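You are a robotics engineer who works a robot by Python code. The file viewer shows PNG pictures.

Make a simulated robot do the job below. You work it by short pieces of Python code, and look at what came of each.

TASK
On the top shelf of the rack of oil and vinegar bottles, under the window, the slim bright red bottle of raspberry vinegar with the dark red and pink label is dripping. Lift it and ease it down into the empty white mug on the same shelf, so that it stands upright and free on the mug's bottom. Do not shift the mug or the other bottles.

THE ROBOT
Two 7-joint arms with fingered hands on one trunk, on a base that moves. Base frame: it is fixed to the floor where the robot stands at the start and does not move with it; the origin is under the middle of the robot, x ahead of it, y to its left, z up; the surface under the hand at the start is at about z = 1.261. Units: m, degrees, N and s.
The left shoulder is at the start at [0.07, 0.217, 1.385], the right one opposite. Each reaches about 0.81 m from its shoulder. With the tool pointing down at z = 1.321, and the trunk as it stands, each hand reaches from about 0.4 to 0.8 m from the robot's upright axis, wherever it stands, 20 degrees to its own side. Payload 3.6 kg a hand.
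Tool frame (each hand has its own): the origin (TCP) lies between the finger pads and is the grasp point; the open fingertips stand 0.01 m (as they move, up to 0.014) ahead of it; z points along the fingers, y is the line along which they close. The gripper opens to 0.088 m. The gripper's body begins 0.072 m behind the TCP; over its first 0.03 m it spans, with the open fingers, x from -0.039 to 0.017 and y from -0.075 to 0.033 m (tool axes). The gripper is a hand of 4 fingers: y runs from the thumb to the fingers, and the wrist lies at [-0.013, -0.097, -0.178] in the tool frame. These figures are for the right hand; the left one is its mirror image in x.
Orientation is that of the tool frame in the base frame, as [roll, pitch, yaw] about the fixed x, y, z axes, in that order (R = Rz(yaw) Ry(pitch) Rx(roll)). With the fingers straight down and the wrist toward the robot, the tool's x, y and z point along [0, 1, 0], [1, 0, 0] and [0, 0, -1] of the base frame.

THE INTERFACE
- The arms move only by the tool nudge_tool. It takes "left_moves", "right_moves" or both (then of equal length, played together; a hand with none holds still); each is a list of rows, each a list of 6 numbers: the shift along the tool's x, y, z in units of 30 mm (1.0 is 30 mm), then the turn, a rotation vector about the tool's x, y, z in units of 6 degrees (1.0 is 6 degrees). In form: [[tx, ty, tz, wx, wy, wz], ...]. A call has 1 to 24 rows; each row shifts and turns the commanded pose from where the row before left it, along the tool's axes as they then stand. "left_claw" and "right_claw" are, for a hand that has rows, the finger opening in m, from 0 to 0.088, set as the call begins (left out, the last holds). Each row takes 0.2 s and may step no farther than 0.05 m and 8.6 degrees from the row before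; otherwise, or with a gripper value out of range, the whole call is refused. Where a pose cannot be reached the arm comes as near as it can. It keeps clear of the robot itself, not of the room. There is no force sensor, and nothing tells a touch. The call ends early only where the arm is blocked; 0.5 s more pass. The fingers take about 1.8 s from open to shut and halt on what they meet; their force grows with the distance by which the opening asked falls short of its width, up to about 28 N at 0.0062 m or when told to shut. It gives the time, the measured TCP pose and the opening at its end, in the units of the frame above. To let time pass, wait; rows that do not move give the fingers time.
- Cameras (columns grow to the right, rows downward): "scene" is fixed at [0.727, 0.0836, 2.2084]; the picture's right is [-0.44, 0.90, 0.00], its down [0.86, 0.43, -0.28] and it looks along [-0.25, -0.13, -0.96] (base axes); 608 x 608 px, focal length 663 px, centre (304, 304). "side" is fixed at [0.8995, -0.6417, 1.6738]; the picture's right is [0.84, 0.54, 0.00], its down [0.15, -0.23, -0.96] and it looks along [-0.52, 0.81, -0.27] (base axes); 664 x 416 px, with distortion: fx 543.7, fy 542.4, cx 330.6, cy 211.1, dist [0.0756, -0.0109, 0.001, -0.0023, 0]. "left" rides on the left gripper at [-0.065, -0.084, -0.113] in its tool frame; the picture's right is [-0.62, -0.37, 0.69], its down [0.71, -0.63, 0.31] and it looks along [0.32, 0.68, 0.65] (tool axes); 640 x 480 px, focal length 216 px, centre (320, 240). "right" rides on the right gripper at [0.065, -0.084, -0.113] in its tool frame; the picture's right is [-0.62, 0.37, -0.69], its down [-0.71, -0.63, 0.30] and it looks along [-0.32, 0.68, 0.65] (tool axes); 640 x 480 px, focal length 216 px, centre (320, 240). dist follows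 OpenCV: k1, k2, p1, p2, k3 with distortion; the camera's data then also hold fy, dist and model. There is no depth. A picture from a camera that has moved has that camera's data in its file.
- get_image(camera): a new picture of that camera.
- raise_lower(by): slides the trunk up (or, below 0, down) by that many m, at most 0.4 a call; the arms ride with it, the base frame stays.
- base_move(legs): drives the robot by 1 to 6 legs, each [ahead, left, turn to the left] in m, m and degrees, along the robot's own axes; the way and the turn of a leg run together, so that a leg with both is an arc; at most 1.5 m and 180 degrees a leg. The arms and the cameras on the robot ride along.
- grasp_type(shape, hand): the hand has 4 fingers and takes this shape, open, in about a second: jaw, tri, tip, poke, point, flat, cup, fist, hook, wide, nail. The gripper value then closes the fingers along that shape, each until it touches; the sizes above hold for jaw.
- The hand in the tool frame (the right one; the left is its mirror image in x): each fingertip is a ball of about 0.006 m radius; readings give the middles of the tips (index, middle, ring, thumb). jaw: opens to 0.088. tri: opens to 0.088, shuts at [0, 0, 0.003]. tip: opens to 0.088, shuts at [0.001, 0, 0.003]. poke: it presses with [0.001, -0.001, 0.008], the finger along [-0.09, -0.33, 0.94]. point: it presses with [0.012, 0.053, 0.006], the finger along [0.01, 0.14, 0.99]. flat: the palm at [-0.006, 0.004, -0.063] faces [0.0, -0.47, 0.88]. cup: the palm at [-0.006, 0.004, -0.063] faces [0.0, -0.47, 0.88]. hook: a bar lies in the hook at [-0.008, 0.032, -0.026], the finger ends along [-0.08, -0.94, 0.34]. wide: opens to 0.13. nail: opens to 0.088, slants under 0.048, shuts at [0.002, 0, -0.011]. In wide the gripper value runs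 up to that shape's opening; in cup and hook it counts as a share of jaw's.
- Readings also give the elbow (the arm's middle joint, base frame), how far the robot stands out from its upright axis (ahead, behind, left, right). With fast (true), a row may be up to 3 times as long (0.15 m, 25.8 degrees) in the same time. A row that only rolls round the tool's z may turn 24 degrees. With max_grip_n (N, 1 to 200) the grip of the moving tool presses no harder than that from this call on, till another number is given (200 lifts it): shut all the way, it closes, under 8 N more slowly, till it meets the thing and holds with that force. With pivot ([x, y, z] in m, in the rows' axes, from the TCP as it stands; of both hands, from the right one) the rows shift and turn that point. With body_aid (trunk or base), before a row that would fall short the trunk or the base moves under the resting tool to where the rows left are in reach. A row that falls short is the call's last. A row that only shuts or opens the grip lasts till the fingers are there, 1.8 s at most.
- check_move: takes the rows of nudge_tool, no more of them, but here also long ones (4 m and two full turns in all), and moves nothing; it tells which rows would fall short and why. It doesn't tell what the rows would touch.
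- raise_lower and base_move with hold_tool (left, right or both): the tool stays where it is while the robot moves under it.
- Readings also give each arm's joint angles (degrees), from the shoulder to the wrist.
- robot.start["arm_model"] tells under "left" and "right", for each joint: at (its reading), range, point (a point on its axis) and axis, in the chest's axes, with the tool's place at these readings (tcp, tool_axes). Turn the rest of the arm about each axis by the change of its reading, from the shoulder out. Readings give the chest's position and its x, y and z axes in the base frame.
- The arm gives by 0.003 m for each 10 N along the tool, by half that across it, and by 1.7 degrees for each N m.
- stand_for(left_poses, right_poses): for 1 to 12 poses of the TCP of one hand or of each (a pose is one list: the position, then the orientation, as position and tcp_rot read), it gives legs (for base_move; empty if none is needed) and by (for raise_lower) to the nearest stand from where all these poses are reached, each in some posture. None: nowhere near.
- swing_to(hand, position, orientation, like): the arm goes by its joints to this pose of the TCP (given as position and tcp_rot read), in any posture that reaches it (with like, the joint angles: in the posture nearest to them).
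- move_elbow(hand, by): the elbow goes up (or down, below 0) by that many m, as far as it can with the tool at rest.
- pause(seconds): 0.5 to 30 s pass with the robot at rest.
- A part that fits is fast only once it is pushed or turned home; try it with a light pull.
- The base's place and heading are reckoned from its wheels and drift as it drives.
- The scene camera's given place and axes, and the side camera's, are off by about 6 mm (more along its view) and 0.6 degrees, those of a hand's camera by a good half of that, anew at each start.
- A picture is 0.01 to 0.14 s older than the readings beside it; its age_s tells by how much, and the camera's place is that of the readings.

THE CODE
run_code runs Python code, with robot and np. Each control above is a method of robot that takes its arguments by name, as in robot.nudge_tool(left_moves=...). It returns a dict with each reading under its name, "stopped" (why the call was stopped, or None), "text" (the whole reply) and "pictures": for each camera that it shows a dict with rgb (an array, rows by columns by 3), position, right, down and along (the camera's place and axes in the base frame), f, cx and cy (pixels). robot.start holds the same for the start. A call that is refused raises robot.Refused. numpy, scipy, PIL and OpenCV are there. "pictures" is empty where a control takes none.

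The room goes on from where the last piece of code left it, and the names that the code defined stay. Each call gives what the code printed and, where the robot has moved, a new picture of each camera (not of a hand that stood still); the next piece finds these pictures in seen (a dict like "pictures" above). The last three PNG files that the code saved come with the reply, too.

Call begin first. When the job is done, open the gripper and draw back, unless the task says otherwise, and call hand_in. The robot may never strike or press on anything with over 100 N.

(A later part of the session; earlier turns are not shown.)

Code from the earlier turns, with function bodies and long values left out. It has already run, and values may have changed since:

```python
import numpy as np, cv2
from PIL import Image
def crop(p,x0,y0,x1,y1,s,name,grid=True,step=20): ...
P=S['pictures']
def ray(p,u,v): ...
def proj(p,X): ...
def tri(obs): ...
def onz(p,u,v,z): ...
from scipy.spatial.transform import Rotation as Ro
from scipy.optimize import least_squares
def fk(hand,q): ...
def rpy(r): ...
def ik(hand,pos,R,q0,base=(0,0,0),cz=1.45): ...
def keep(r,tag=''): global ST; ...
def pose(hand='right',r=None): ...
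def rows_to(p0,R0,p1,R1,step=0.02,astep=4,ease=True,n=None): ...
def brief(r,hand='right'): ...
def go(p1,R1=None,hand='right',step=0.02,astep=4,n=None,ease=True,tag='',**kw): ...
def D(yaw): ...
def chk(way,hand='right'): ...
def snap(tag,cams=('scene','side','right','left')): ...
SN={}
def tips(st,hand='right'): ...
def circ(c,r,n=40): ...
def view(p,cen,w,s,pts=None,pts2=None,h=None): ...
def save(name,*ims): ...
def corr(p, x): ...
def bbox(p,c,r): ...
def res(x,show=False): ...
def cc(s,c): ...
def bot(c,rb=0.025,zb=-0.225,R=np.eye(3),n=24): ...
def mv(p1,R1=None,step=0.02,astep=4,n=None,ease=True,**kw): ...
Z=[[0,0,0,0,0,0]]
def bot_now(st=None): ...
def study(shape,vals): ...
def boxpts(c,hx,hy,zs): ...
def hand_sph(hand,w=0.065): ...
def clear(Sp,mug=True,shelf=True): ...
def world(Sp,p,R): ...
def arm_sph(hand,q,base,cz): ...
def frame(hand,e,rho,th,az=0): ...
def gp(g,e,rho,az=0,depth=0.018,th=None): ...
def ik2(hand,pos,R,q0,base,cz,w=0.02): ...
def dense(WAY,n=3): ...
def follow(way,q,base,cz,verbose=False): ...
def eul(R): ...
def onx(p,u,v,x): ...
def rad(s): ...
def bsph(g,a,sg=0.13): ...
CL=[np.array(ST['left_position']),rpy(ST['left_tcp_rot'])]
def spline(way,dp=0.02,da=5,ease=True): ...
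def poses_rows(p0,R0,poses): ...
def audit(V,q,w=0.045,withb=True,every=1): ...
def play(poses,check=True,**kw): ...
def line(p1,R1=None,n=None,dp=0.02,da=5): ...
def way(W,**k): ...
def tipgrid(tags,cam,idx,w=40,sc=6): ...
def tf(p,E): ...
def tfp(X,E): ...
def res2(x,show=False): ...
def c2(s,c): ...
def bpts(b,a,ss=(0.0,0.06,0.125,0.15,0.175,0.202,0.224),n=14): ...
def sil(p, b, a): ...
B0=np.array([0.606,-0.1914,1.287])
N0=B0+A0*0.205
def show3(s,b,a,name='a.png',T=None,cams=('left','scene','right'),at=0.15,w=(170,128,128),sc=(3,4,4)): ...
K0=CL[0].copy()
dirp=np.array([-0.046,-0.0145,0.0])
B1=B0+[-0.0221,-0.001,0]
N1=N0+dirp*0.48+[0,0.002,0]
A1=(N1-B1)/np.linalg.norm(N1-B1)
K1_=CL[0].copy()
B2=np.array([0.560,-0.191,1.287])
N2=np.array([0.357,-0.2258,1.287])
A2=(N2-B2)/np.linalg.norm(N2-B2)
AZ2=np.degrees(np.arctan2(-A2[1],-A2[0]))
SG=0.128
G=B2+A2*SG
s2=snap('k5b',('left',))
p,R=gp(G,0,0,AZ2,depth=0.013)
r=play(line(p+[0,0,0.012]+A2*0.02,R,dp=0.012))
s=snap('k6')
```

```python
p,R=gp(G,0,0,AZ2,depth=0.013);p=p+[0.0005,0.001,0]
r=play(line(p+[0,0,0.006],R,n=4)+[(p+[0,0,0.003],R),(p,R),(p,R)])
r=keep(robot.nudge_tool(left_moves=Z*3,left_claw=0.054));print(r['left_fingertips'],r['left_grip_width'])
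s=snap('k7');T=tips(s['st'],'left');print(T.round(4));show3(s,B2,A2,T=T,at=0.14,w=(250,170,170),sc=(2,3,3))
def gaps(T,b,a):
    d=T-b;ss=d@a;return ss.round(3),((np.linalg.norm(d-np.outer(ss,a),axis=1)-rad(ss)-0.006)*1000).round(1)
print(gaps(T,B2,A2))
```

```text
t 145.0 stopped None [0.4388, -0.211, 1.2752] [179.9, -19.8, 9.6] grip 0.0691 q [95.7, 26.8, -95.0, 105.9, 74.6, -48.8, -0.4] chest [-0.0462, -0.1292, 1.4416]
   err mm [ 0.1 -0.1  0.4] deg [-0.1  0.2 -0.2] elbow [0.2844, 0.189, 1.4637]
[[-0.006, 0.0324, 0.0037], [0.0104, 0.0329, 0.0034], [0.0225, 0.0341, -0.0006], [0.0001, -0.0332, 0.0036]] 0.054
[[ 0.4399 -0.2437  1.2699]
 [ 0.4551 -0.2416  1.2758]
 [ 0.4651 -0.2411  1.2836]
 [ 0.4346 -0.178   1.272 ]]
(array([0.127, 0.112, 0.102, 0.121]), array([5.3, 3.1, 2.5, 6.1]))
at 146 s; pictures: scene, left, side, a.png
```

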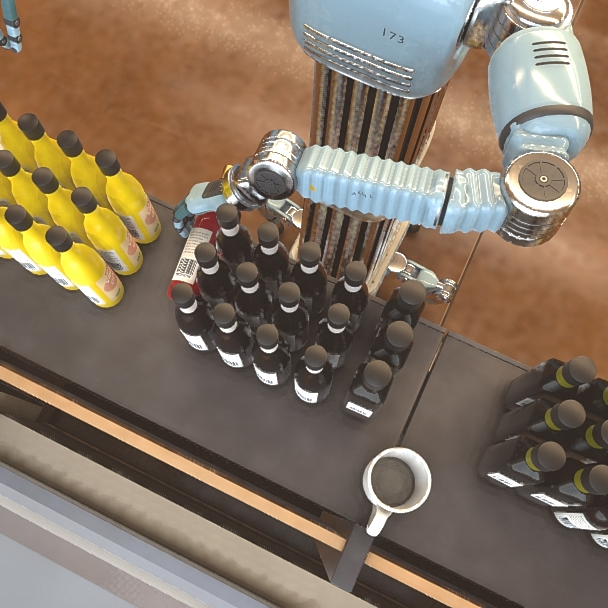

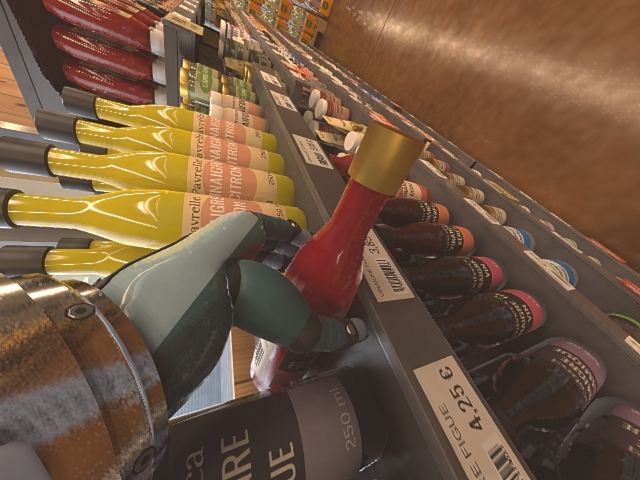

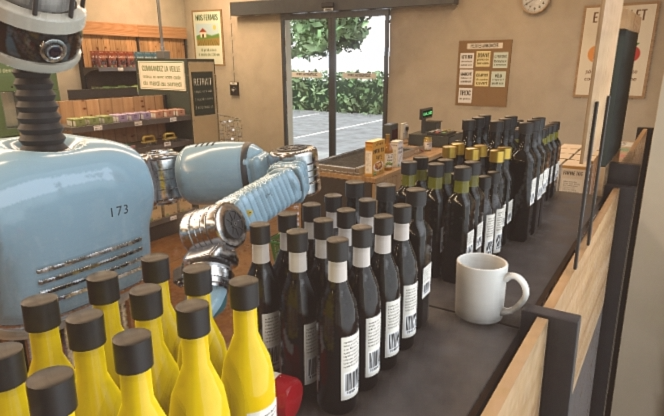

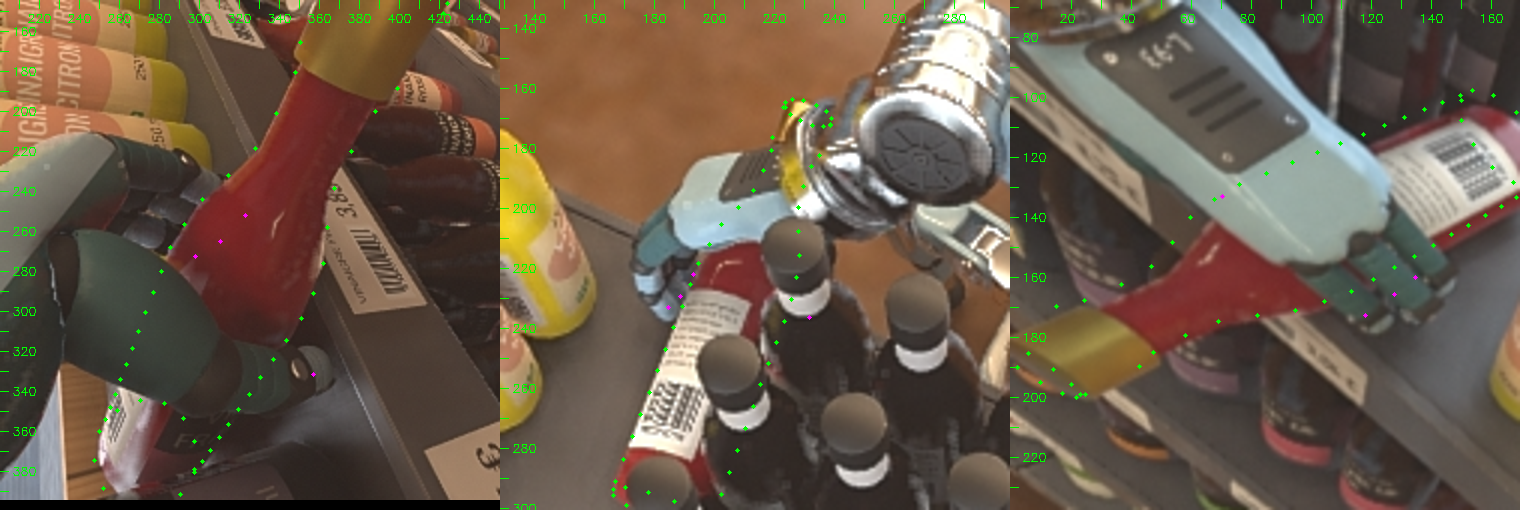

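```python
r=keep(robot.nudge_tool(left_moves=Z*5,left_claw=0.0,max_grip_n=7));brief(r,'left');print(r['left_fingertips'])
s=snap('k8');T=tips(s['st'],'left');show3(s,B2,A2,T=T,at=0.16,w=(280,170,170),sc=(2,3,3));print(gaps(T,B2,A2))
```

```text
t 149.1 stopped None [0.4389, -0.2106, 1.2741] [179.9, -19.8, 9.5] grip 0.0371 q [95.7, 27.0, -95.0, 106.2, 74.6, -48.8, -0.4] chest [-0.0445, -0.1303, 1.4412]
[[-0.0045, 0.0221, 0.0046], [0.0106, 0.025, 0.0025], [0.0235, 0.0279, -0.0002], [-0.0002, -0.0254, 0.0021]]
(array([0.125, 0.112, 0.101, 0.122]), array([-2.8, -4.4, -3.7, -0.5]))
at 149 s; pictures: scene, left, side, a.png
```

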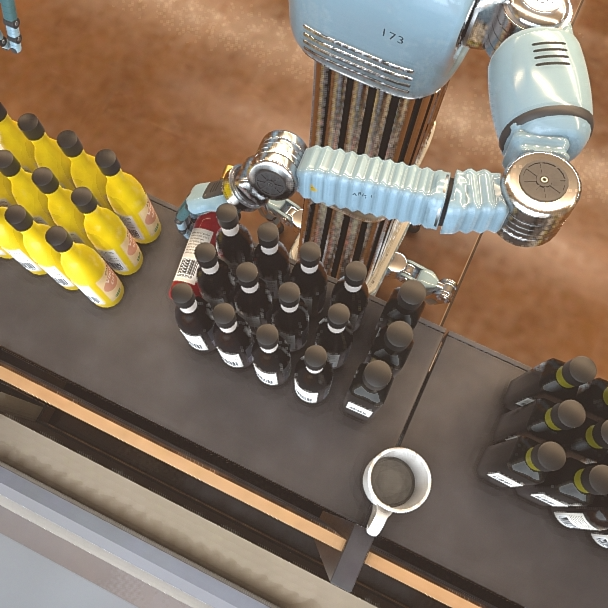

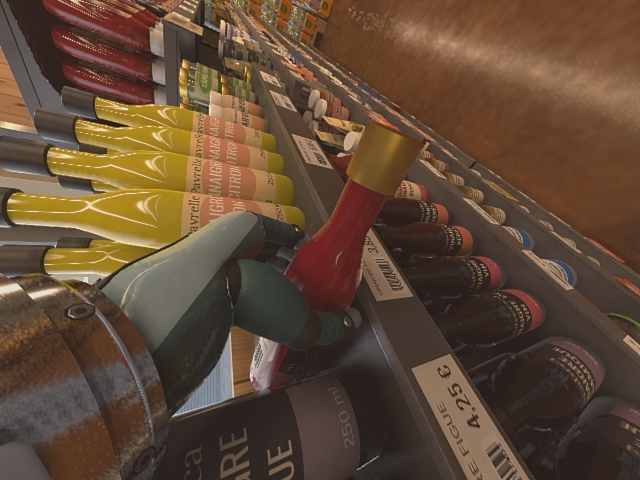

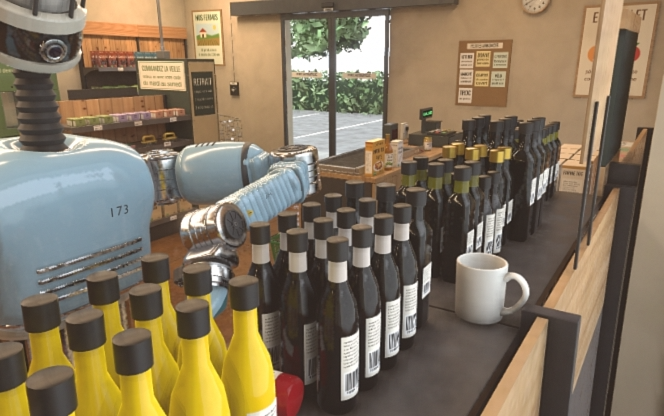

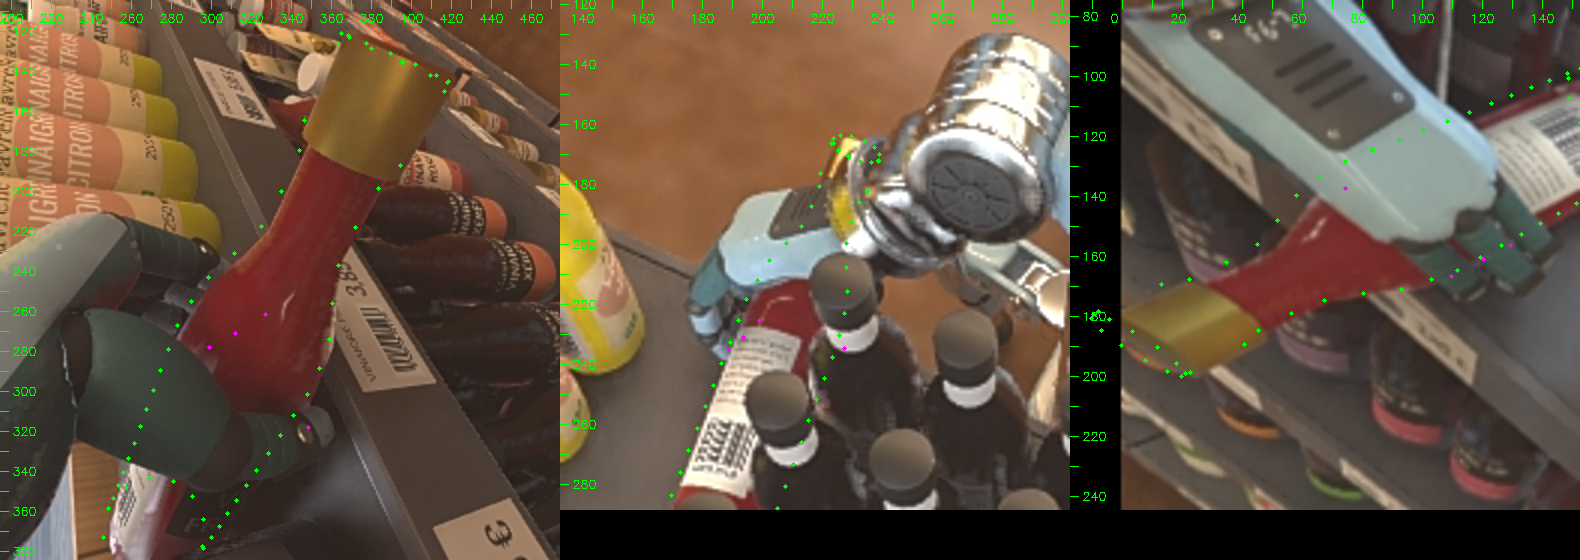

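```python
r=keep(robot.nudge_tool(left_moves=Z*5,left_claw=0.0,max_grip_n=28));brief(r,'left');print(r['left_fingertips'])
s=snap('k9');T=tips(s['st'],'left');show3(s,B2,A2,T=T,at=0.16,w=(280,170,170),sc=(2,3,3))
GP=(CL[0].copy(),CL[1].copy())
r=play(line(CL[0]+[0,0,0.010],n=5));print(r['left_fingertips'])
s=snap('k10');T=tips(s['st'],'left');show3(s,B2+[0,0.002,0.010],A2,'b.png',T=T,at=0.13,w=(280,170,200),sc=(2,3,3))
```

```text
t 150.2 stopped None [0.4389, -0.2109, 1.2744] [179.9, -19.8, 9.5] grip 0.0321 q [95.7, 27.0, -95.0, 106.1, 74.7, -48.8, -0.5] chest [-0.0445, -0.1303, 1.4412]
[[-0.0049, 0.02, 0.0033], [0.0108, 0.025, 0.0029], [0.0234, 0.0271, 0.0002], [0.0, -0.0229, 0.0024]]
t 151.7 stopped None [0.4381, -0.2105, 1.2846] [180.0, -19.9, 9.8] grip 0.0309 q [96.6, 27.0, -94.1, 106.4, 75.4, -50.1, -0.1] chest [-0.0445, -0.1303, 1.4412]
   err mm [-0.6  0.4 -0.2] deg [-0.   0.1  0.1] elbow [0.2834, 0.1918, 1.4685]
[[-0.0054, 0.019, 0.0028], [0.0094, 0.0235, 0.003], [0.0234, 0.0271, 0.0002], [0.0001, -0.0217, 0.0022]]
at 152 s; pictures: scene, left, side, a.png, b.png
```

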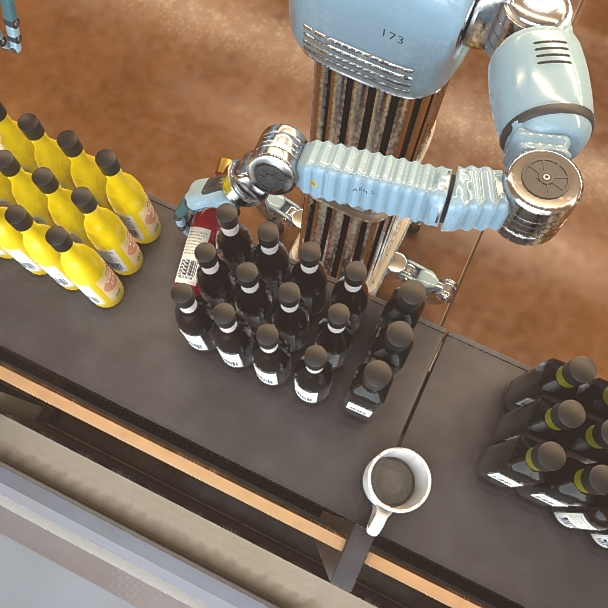

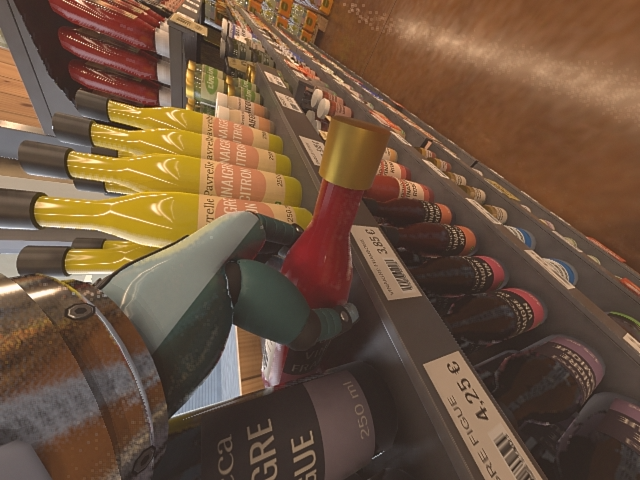

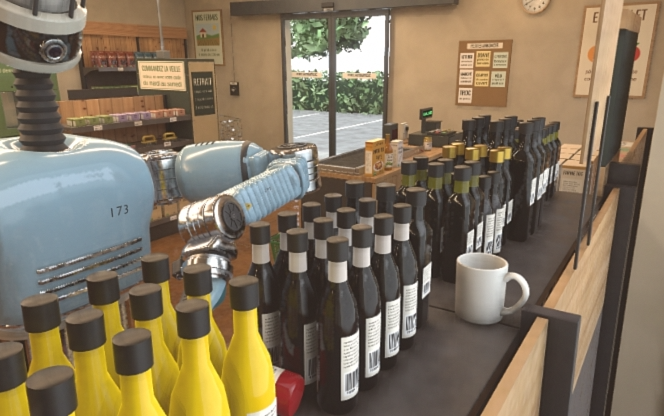

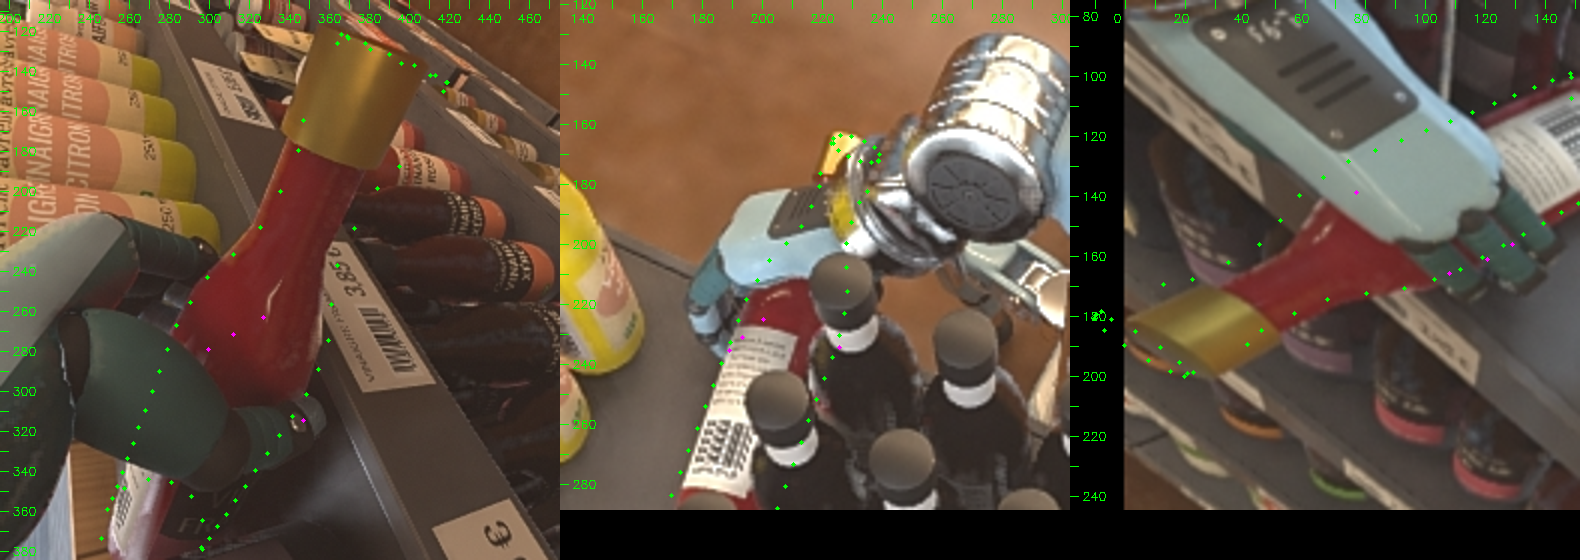

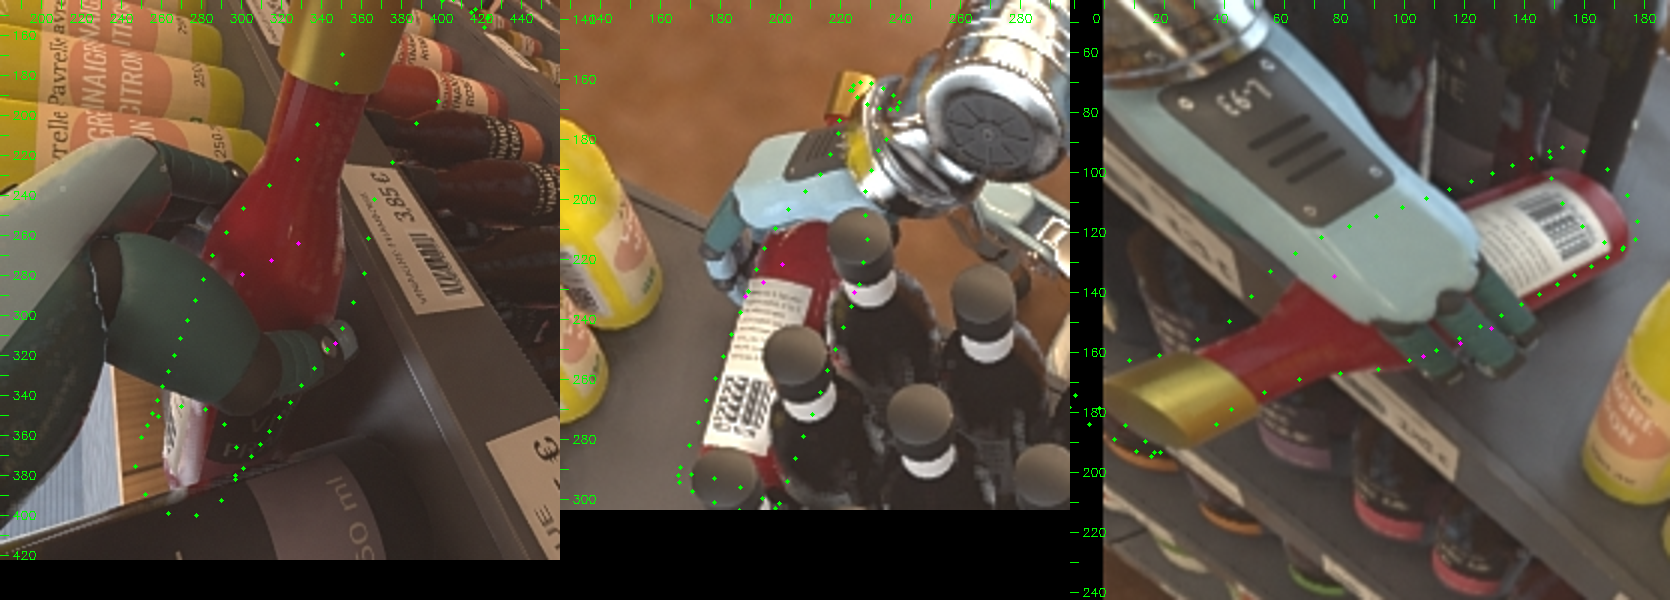

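```python
s=SN['k10']
save('a.png',view(s['left'],(330,255),140,3,h=290),view(s['right'],(95,145),190,4,h=217)[:868].repeat(1,0) if False else np.pad(view(s['right'],(95,145),190,5,h=170),((0,20),(0,0),(0,0))))
save('b.png',view(s['scene'],(205,230),100,5,h=160),view(s['side'],(290,385),80,10))
a=np.asarray(P['side']['rgb']).astype(int);b=np.asarray(s['side']['rgb']).astype(int)
Image.fromarray(np.clip(np.abs(a-b)*4,0,255).astype(np.uint8)[200:416,200:450]).resize((1000,864)).save('c.png')
```

```text
at 152 s; pictures: a.png, b.png, c.png
```

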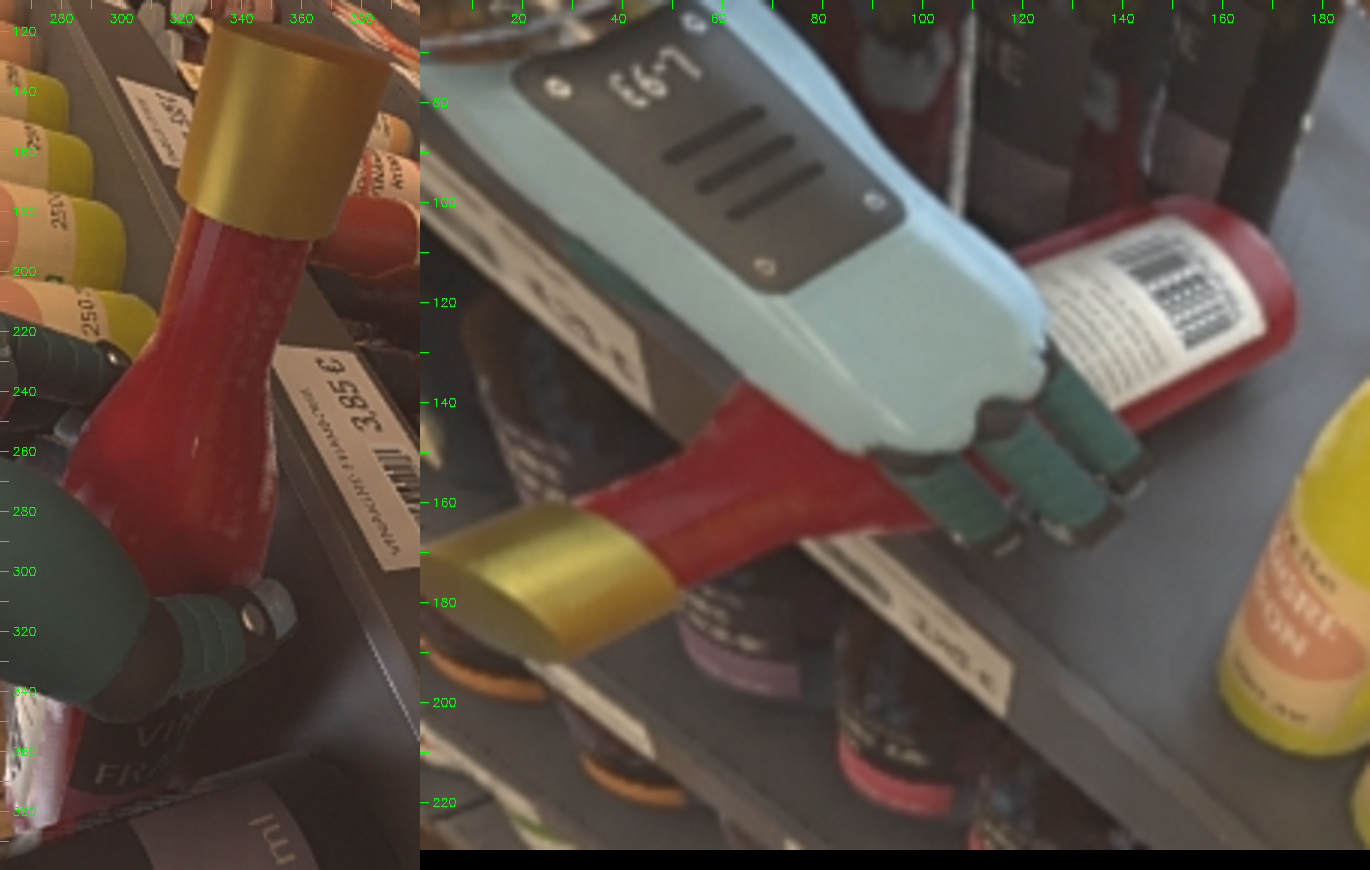

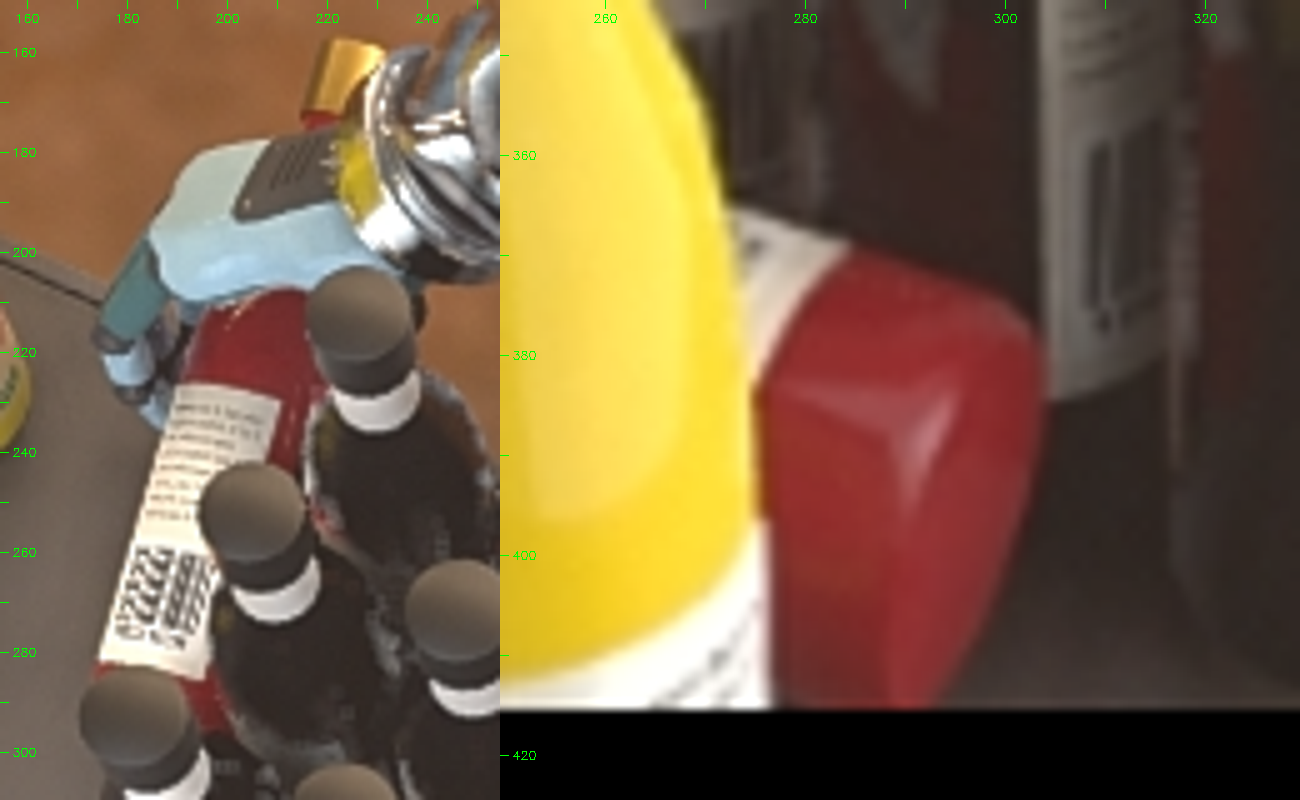

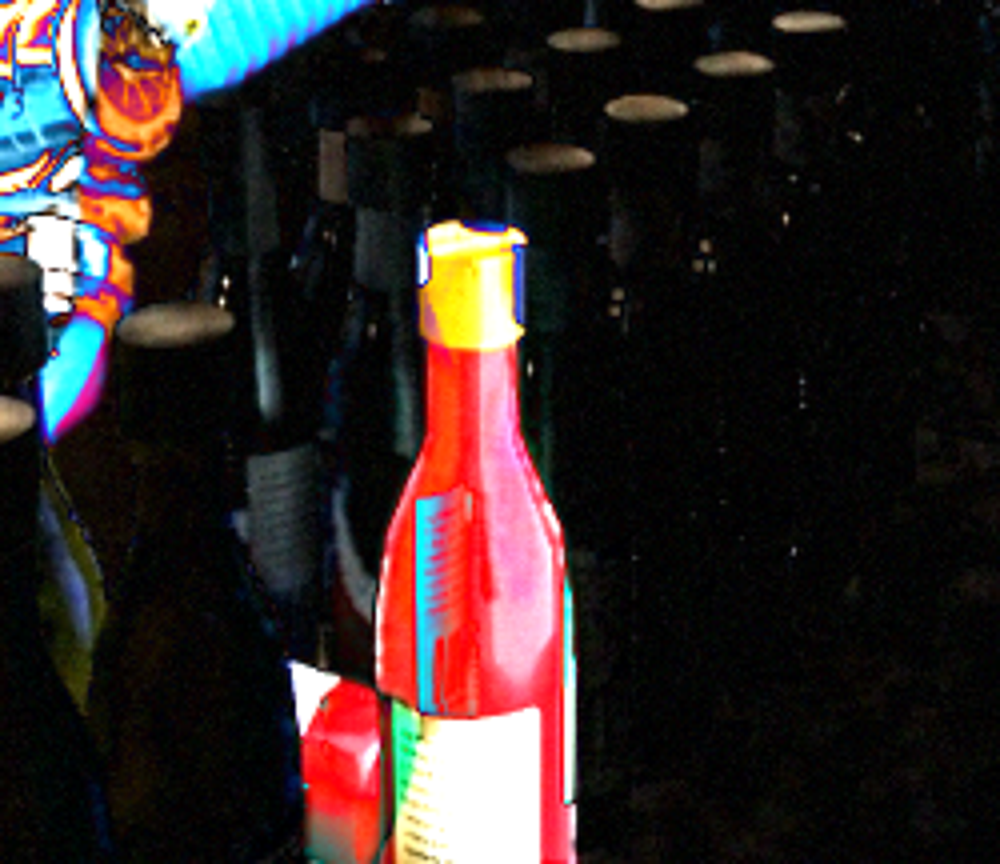

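```python
def avec(az,el): az=np.radians(az);el=np.radians(el);return np.array([-np.cos(el)*np.cos(az),-np.cos(el)*np.sin(az),np.sin(el)])
def fitb(s,obs,b0,a0,prior=None,verbose=True):
    # obs: (cam,kind,u,v); kind 'e' outline of the side, 'top' cap's top rim, 'low' cap's lower rim, 'base' base rim
    a0=np.array(a0)/np.linalg.norm(a0);u1=np.cross(a0,[0.3,0.8,0.5]);u1/=np.linalg.norm(u1);u2=np.cross(a0,u1);g0=np.array(b0)+a0*0.13
    cams={c:c2(s,c) for c in set(o[0] for o in obs)};rays=[(ray(cams[c],u,v),k,c) for c,k,u,v in obs]
    def unpack(x):
        a=a0+x[3]*u1+x[4]*u2;a/=np.linalg.norm(a);return g0+x[:3]-a*0.13,a
    t=np.linspace(0,2*np.pi,720)
    def f(x):
        b,a=unpack(x);out=[]
        for (o,d),k,c in rays:
            if k in('e','cap'):
                ss=np.linspace(0.0,0.2,201) if k=='e' else np.linspace(0.195,0.23,36)
                w=b+np.outer(ss,a)-o;w=w-np.outer(w@d,d);ad=a-(a@d)*d;sa=np.linalg.norm(ad);ad/=sa;nn=np.cross(d,ad)
                if k=='cap':e=abs(w[18]@nn)-0.0128
                else:
                    rr=rad(ss);xx=w@nn;yy=w@ad/max(abs(a@d),0.25)
                    e=(np.hypot(xx,yy)-rr).min()
            else:
                s_,r_={'top':(0.224,0.0128),'low':(0.2015,0.0128),'base':(0.0,0.0235)}[k]
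                v1=np.cross(a,u2);v1/=np.linalg.norm(v1);v2=np.cross(a,v1)
                w=b+a*s_+r_*(np.outer(np.cos(t),v1)+np.outer(np.sin(t),v2))-o
                e=np.linalg.norm(w-np.outer(w@d,d),axis=1).min()
            out.append(e/0.001)
        return np.r_[out,x[:3]/0.02,x[3:]/0.3]
    so=least_squares(f,np.zeros(5),x_scale=[.001]*3+[.01]*2,diff_step=None,loss='soft_l1');b,a=unpack(so.x)
    if verbose:print('res mm',so.fun[:-5].round(1))
    return b,a
def report(b,a,st):
    p,R=pose('left',st);aT=R.T@a;bT=R.T@(b-p);s0=-bT[0]/aT[0];gT=bT+aT*s0
    print('base',b.round(4),'a',a.round(3),'elev',round(np.degrees(np.arcsin(a[2])),1),'az',round(np.degrees(np.arctan2(-a[1],-a[0])),1),'| in tool: theta',round(np.degrees(np.arctan2(-aT[2],-aT[0])),1),'side',round(np.degrees(np.arcsin(aT[1])),1),'s0',round(s0,4),'gT',gT.round(4))
    T=tips(st,'left');print('   tips s,gap',gaps(T,b,a))
    return bT,aT
obs=[('left','cap',329,130),('left','cap',319,170),('left','cap',388,140),('left','cap',373,183),('left','e',320,188),('left','e',313,215),('left','e',362,197),('left','e',352,224),('left','e',290,249),('left','e',351.5,265),('left','e',347.5,297),
('left','low',335,183.3),('left','low',358,189.5),('left','top',345,115.5),('left','top',375,124),
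('scene','e',174.5,278),('scene','e',181,255),('scene','e',188,231),('scene','cap',217,165),('scene','top',226,157.5),
('side','e',274,365.5),('side','e',295,373),('side','base',303.5,386),('side','base',298.5,404),
('right','e',120,104.5),('right','e',142,96.5),('right','e',146,141),('right','e',166,130),('right','e',60,171),('right','e',38,153.5),('right','cap',40,182),('right','cap',10,161)]
Bf,Af=fitb(s,obs,B2+[0,0.005,0.002],avec(13,5));bT,aT=report(Bf,Af,s['st'])
show3(s,Bf,Af,T=tips(s['st'],'left'),at=0.15,w=(290,170,200),sc=(2,3,3))
print(clear(bsph(Bf+Af*0.13,Af)))
```

```text
res mm [ 0.1  0.3 -0.5  0.2 -0.4 -0.7 -0.5 -0.5 -1.4 -1.   0.   0.1  0.2  1.2
  1.2 -0.2  0.2  0.2 -1.2  0.8  0.3 -0.5  0.1  0.1  0.3  0.6  0.2  0.3
  0.4 -1.  -0.5 -0. ]
base [ 0.5585 -0.1858  1.2865] a [-0.971 -0.211  0.115] elev 6.6 az 12.3 | in tool: theta 26.5 side 2.4 s0 0.1299 gT [-0.      0.0017 -0.0178]
   tips s,gap (array([0.126, 0.113, 0.102, 0.12 ]), array([-3.6, -4.2, -3.8, -1.9]))
{'bot': (-2, 0, (0.53, -0.14)), 'shelf': -1, 'mug': 326}
at 152 s; pictures: a.png
```

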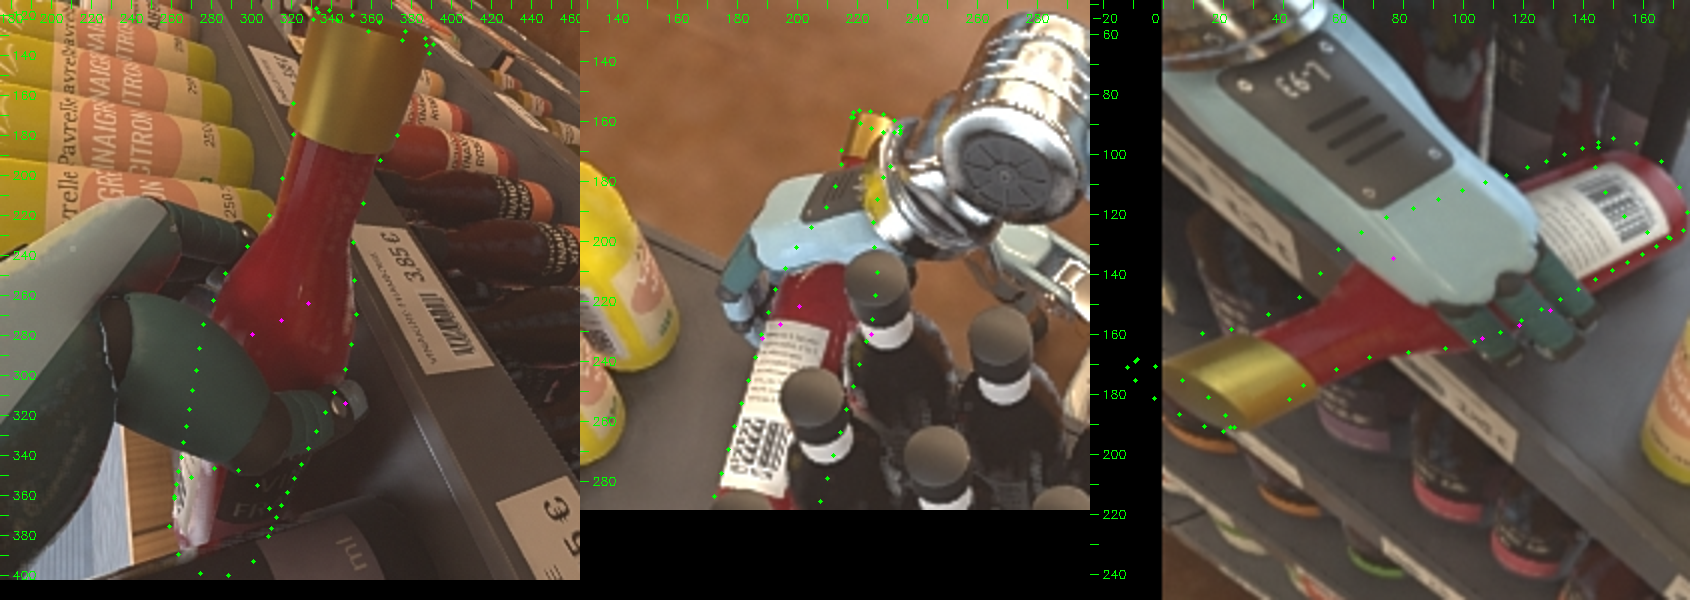

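```python
def about(c,rotvec_deg,shift,n):
    p0,R0=CL;out=[];s_=np.linspace(0,1,n+1)[1:];s_=3*s_**2-2*s_**3
    for t in s_:
        Q=Ro.from_rotvec(np.radians(rotvec_deg)*t).as_matrix();out.append((np.array(c)+Q@(p0-c)+np.array(shift)*t,Q@R0))
    return out
def pred(st=None):
    p,R=CL if st is None else pose('left',st);return p+R@bT,R@aT
ps=about(Bf+Af*0.125,[0,0,-6],[-0.008,-0.004,0.015],7)
print(clear(world(hand_sph('left',0.04),*ps[-1])))
r=play(ps);print(r['left_fingertips'])
s=snap('k11');b_,a_=pred();print(b_,a_)
show3(s,b_,a_,T=tips(s['st'],'left'),at=0.15,w=(290,170,200),sc=(2,3,3))
save('b.png',view(s['scene'],(205,230),100,5,None,None,h=160),view(c2(s,'side'),(280,376),80,10,None,sil(c2(s,'side'),b_,a_)))
```

```text
{'bot': (17, 51, (0.47, -0.14)), 'shelf': 27, 'mug': 341}
t 153.6 stopped None [0.4296, -0.2144, 1.3007] [-179.7, -19.9, 3.6] grip 0.006 q [96.9, 27.2, -91.7, 105.8, 82.1, -50.8, -9.4] chest [-0.0446, -0.1303, 1.4412]
   err mm [-1.3  0.6  0.9] deg [ 0.3  0.1 -0. ] elbow [0.2834, 0.1883, 1.4717]
[[-0.0058, -0.0008, 0.0008], [0.0093, 0.0038, -0.0003], [0.0217, 0.0155, -0.0008], [0.0012, -0.0026, -0.001]]
[ 0.55316759 -0.20324656  1.30185613] [-0.98780294 -0.10705702  0.11306698]
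at 154 s; pictures: scene, left, side, a.png, b.png
```

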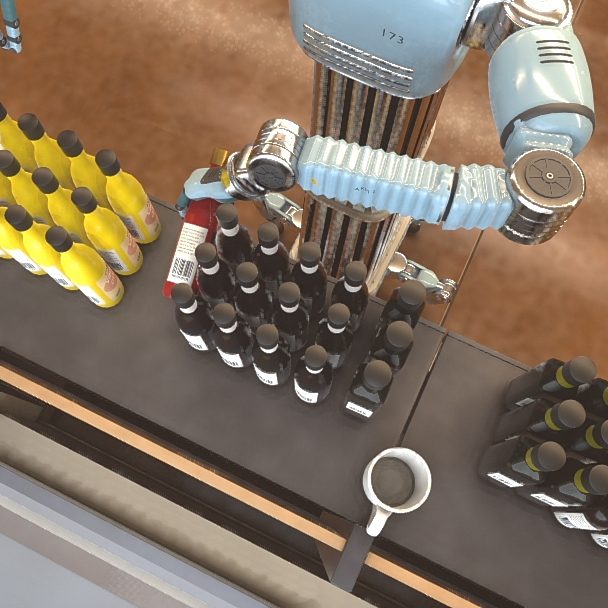

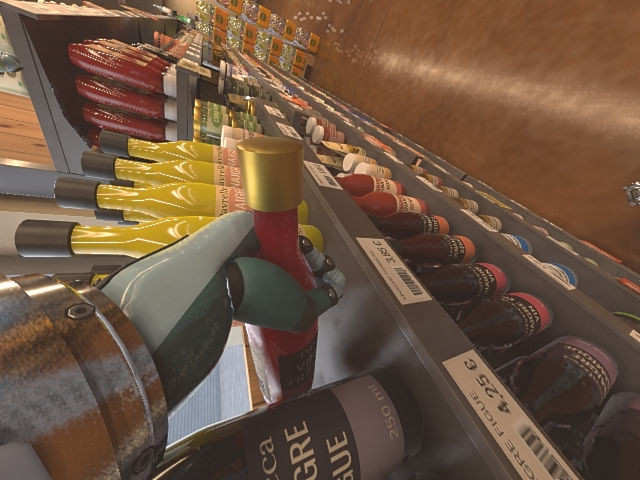

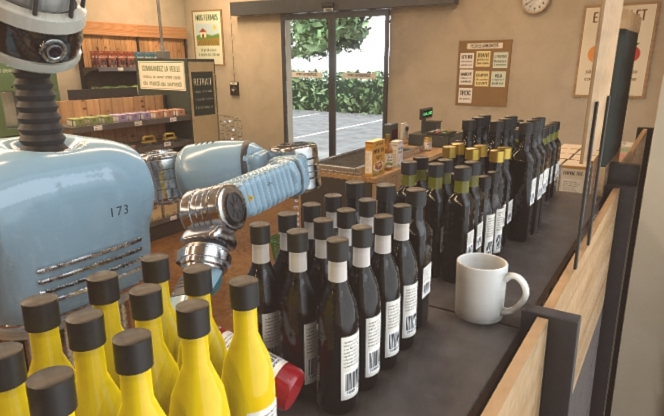

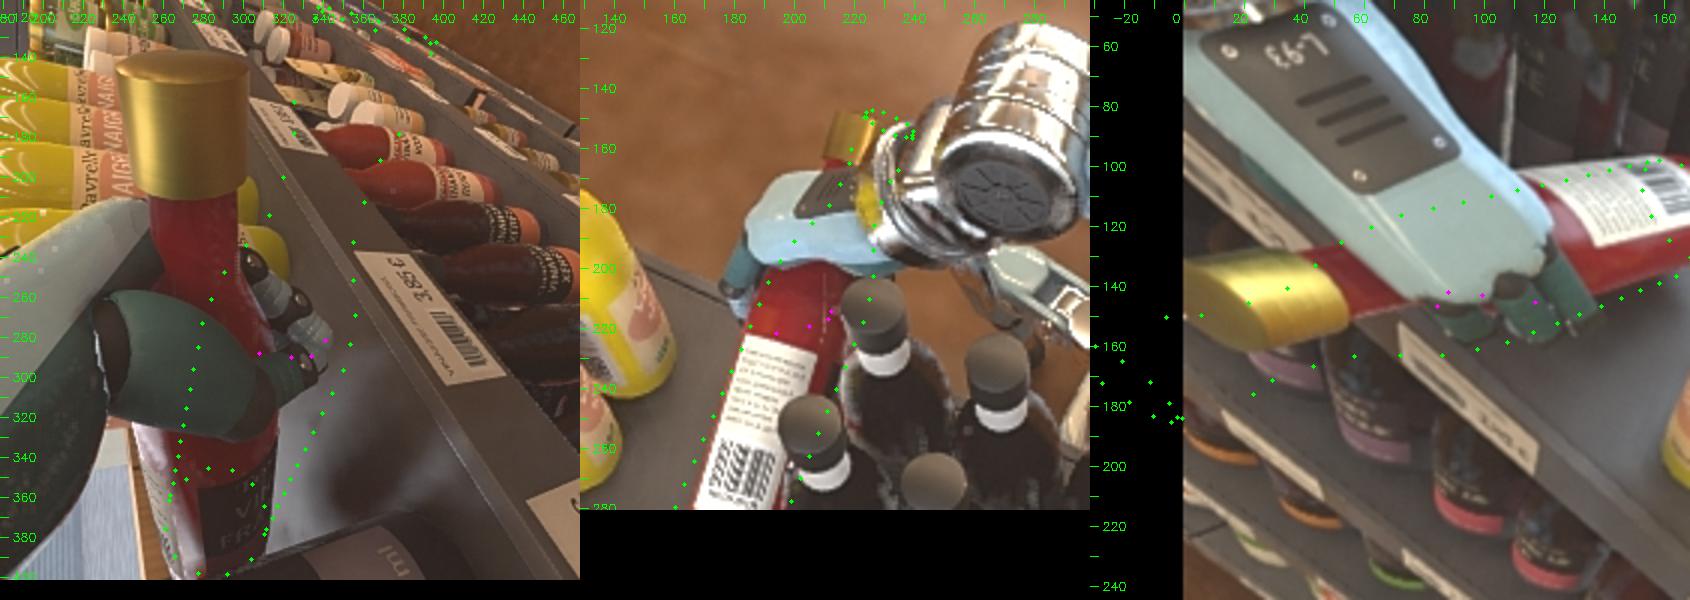

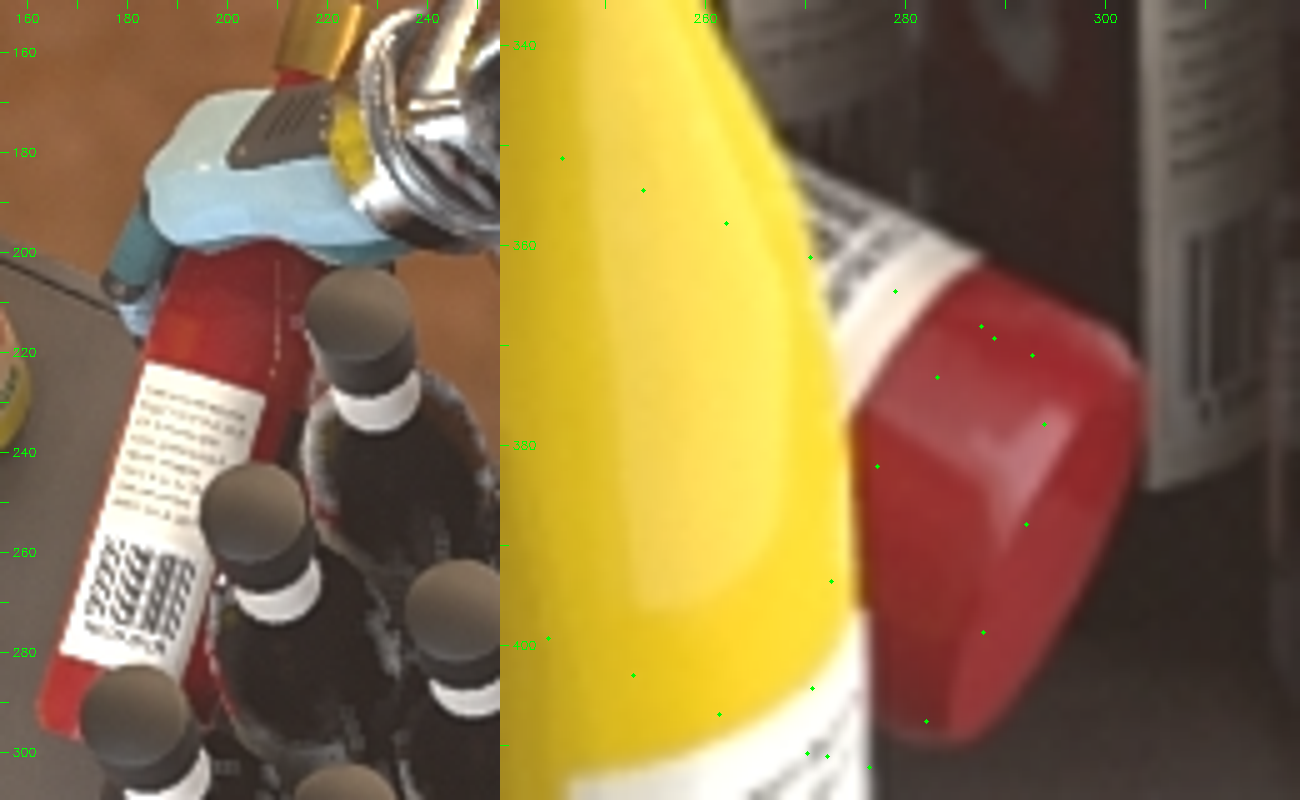

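```python
s=snap('k12');print(s['st']['time_s'],s['st']['left_fingertips'],s['st']['left_grip_width'])
save('a.png',view(SN['k11']['left'],(285,265),120,3,h=290),view(s['left'],(285,265),120,3,h=290),np.pad(view(s['right'],(100,135),200,4,h=140),((0,310),(0,0),(0,0))))
save('b.png',view(s['scene'],(200,222),100,5,h=160),view(s['side'],(280,376),80,10))
```

```text
153.6 [[-0.0058, -0.0008, 0.0008], [0.0093, 0.0038, -0.0003], [0.0217, 0.0155, -0.0008], [0.0012, -0.0026, -0.001]] 0.006
at 154 s; pictures: a.png, b.png
```

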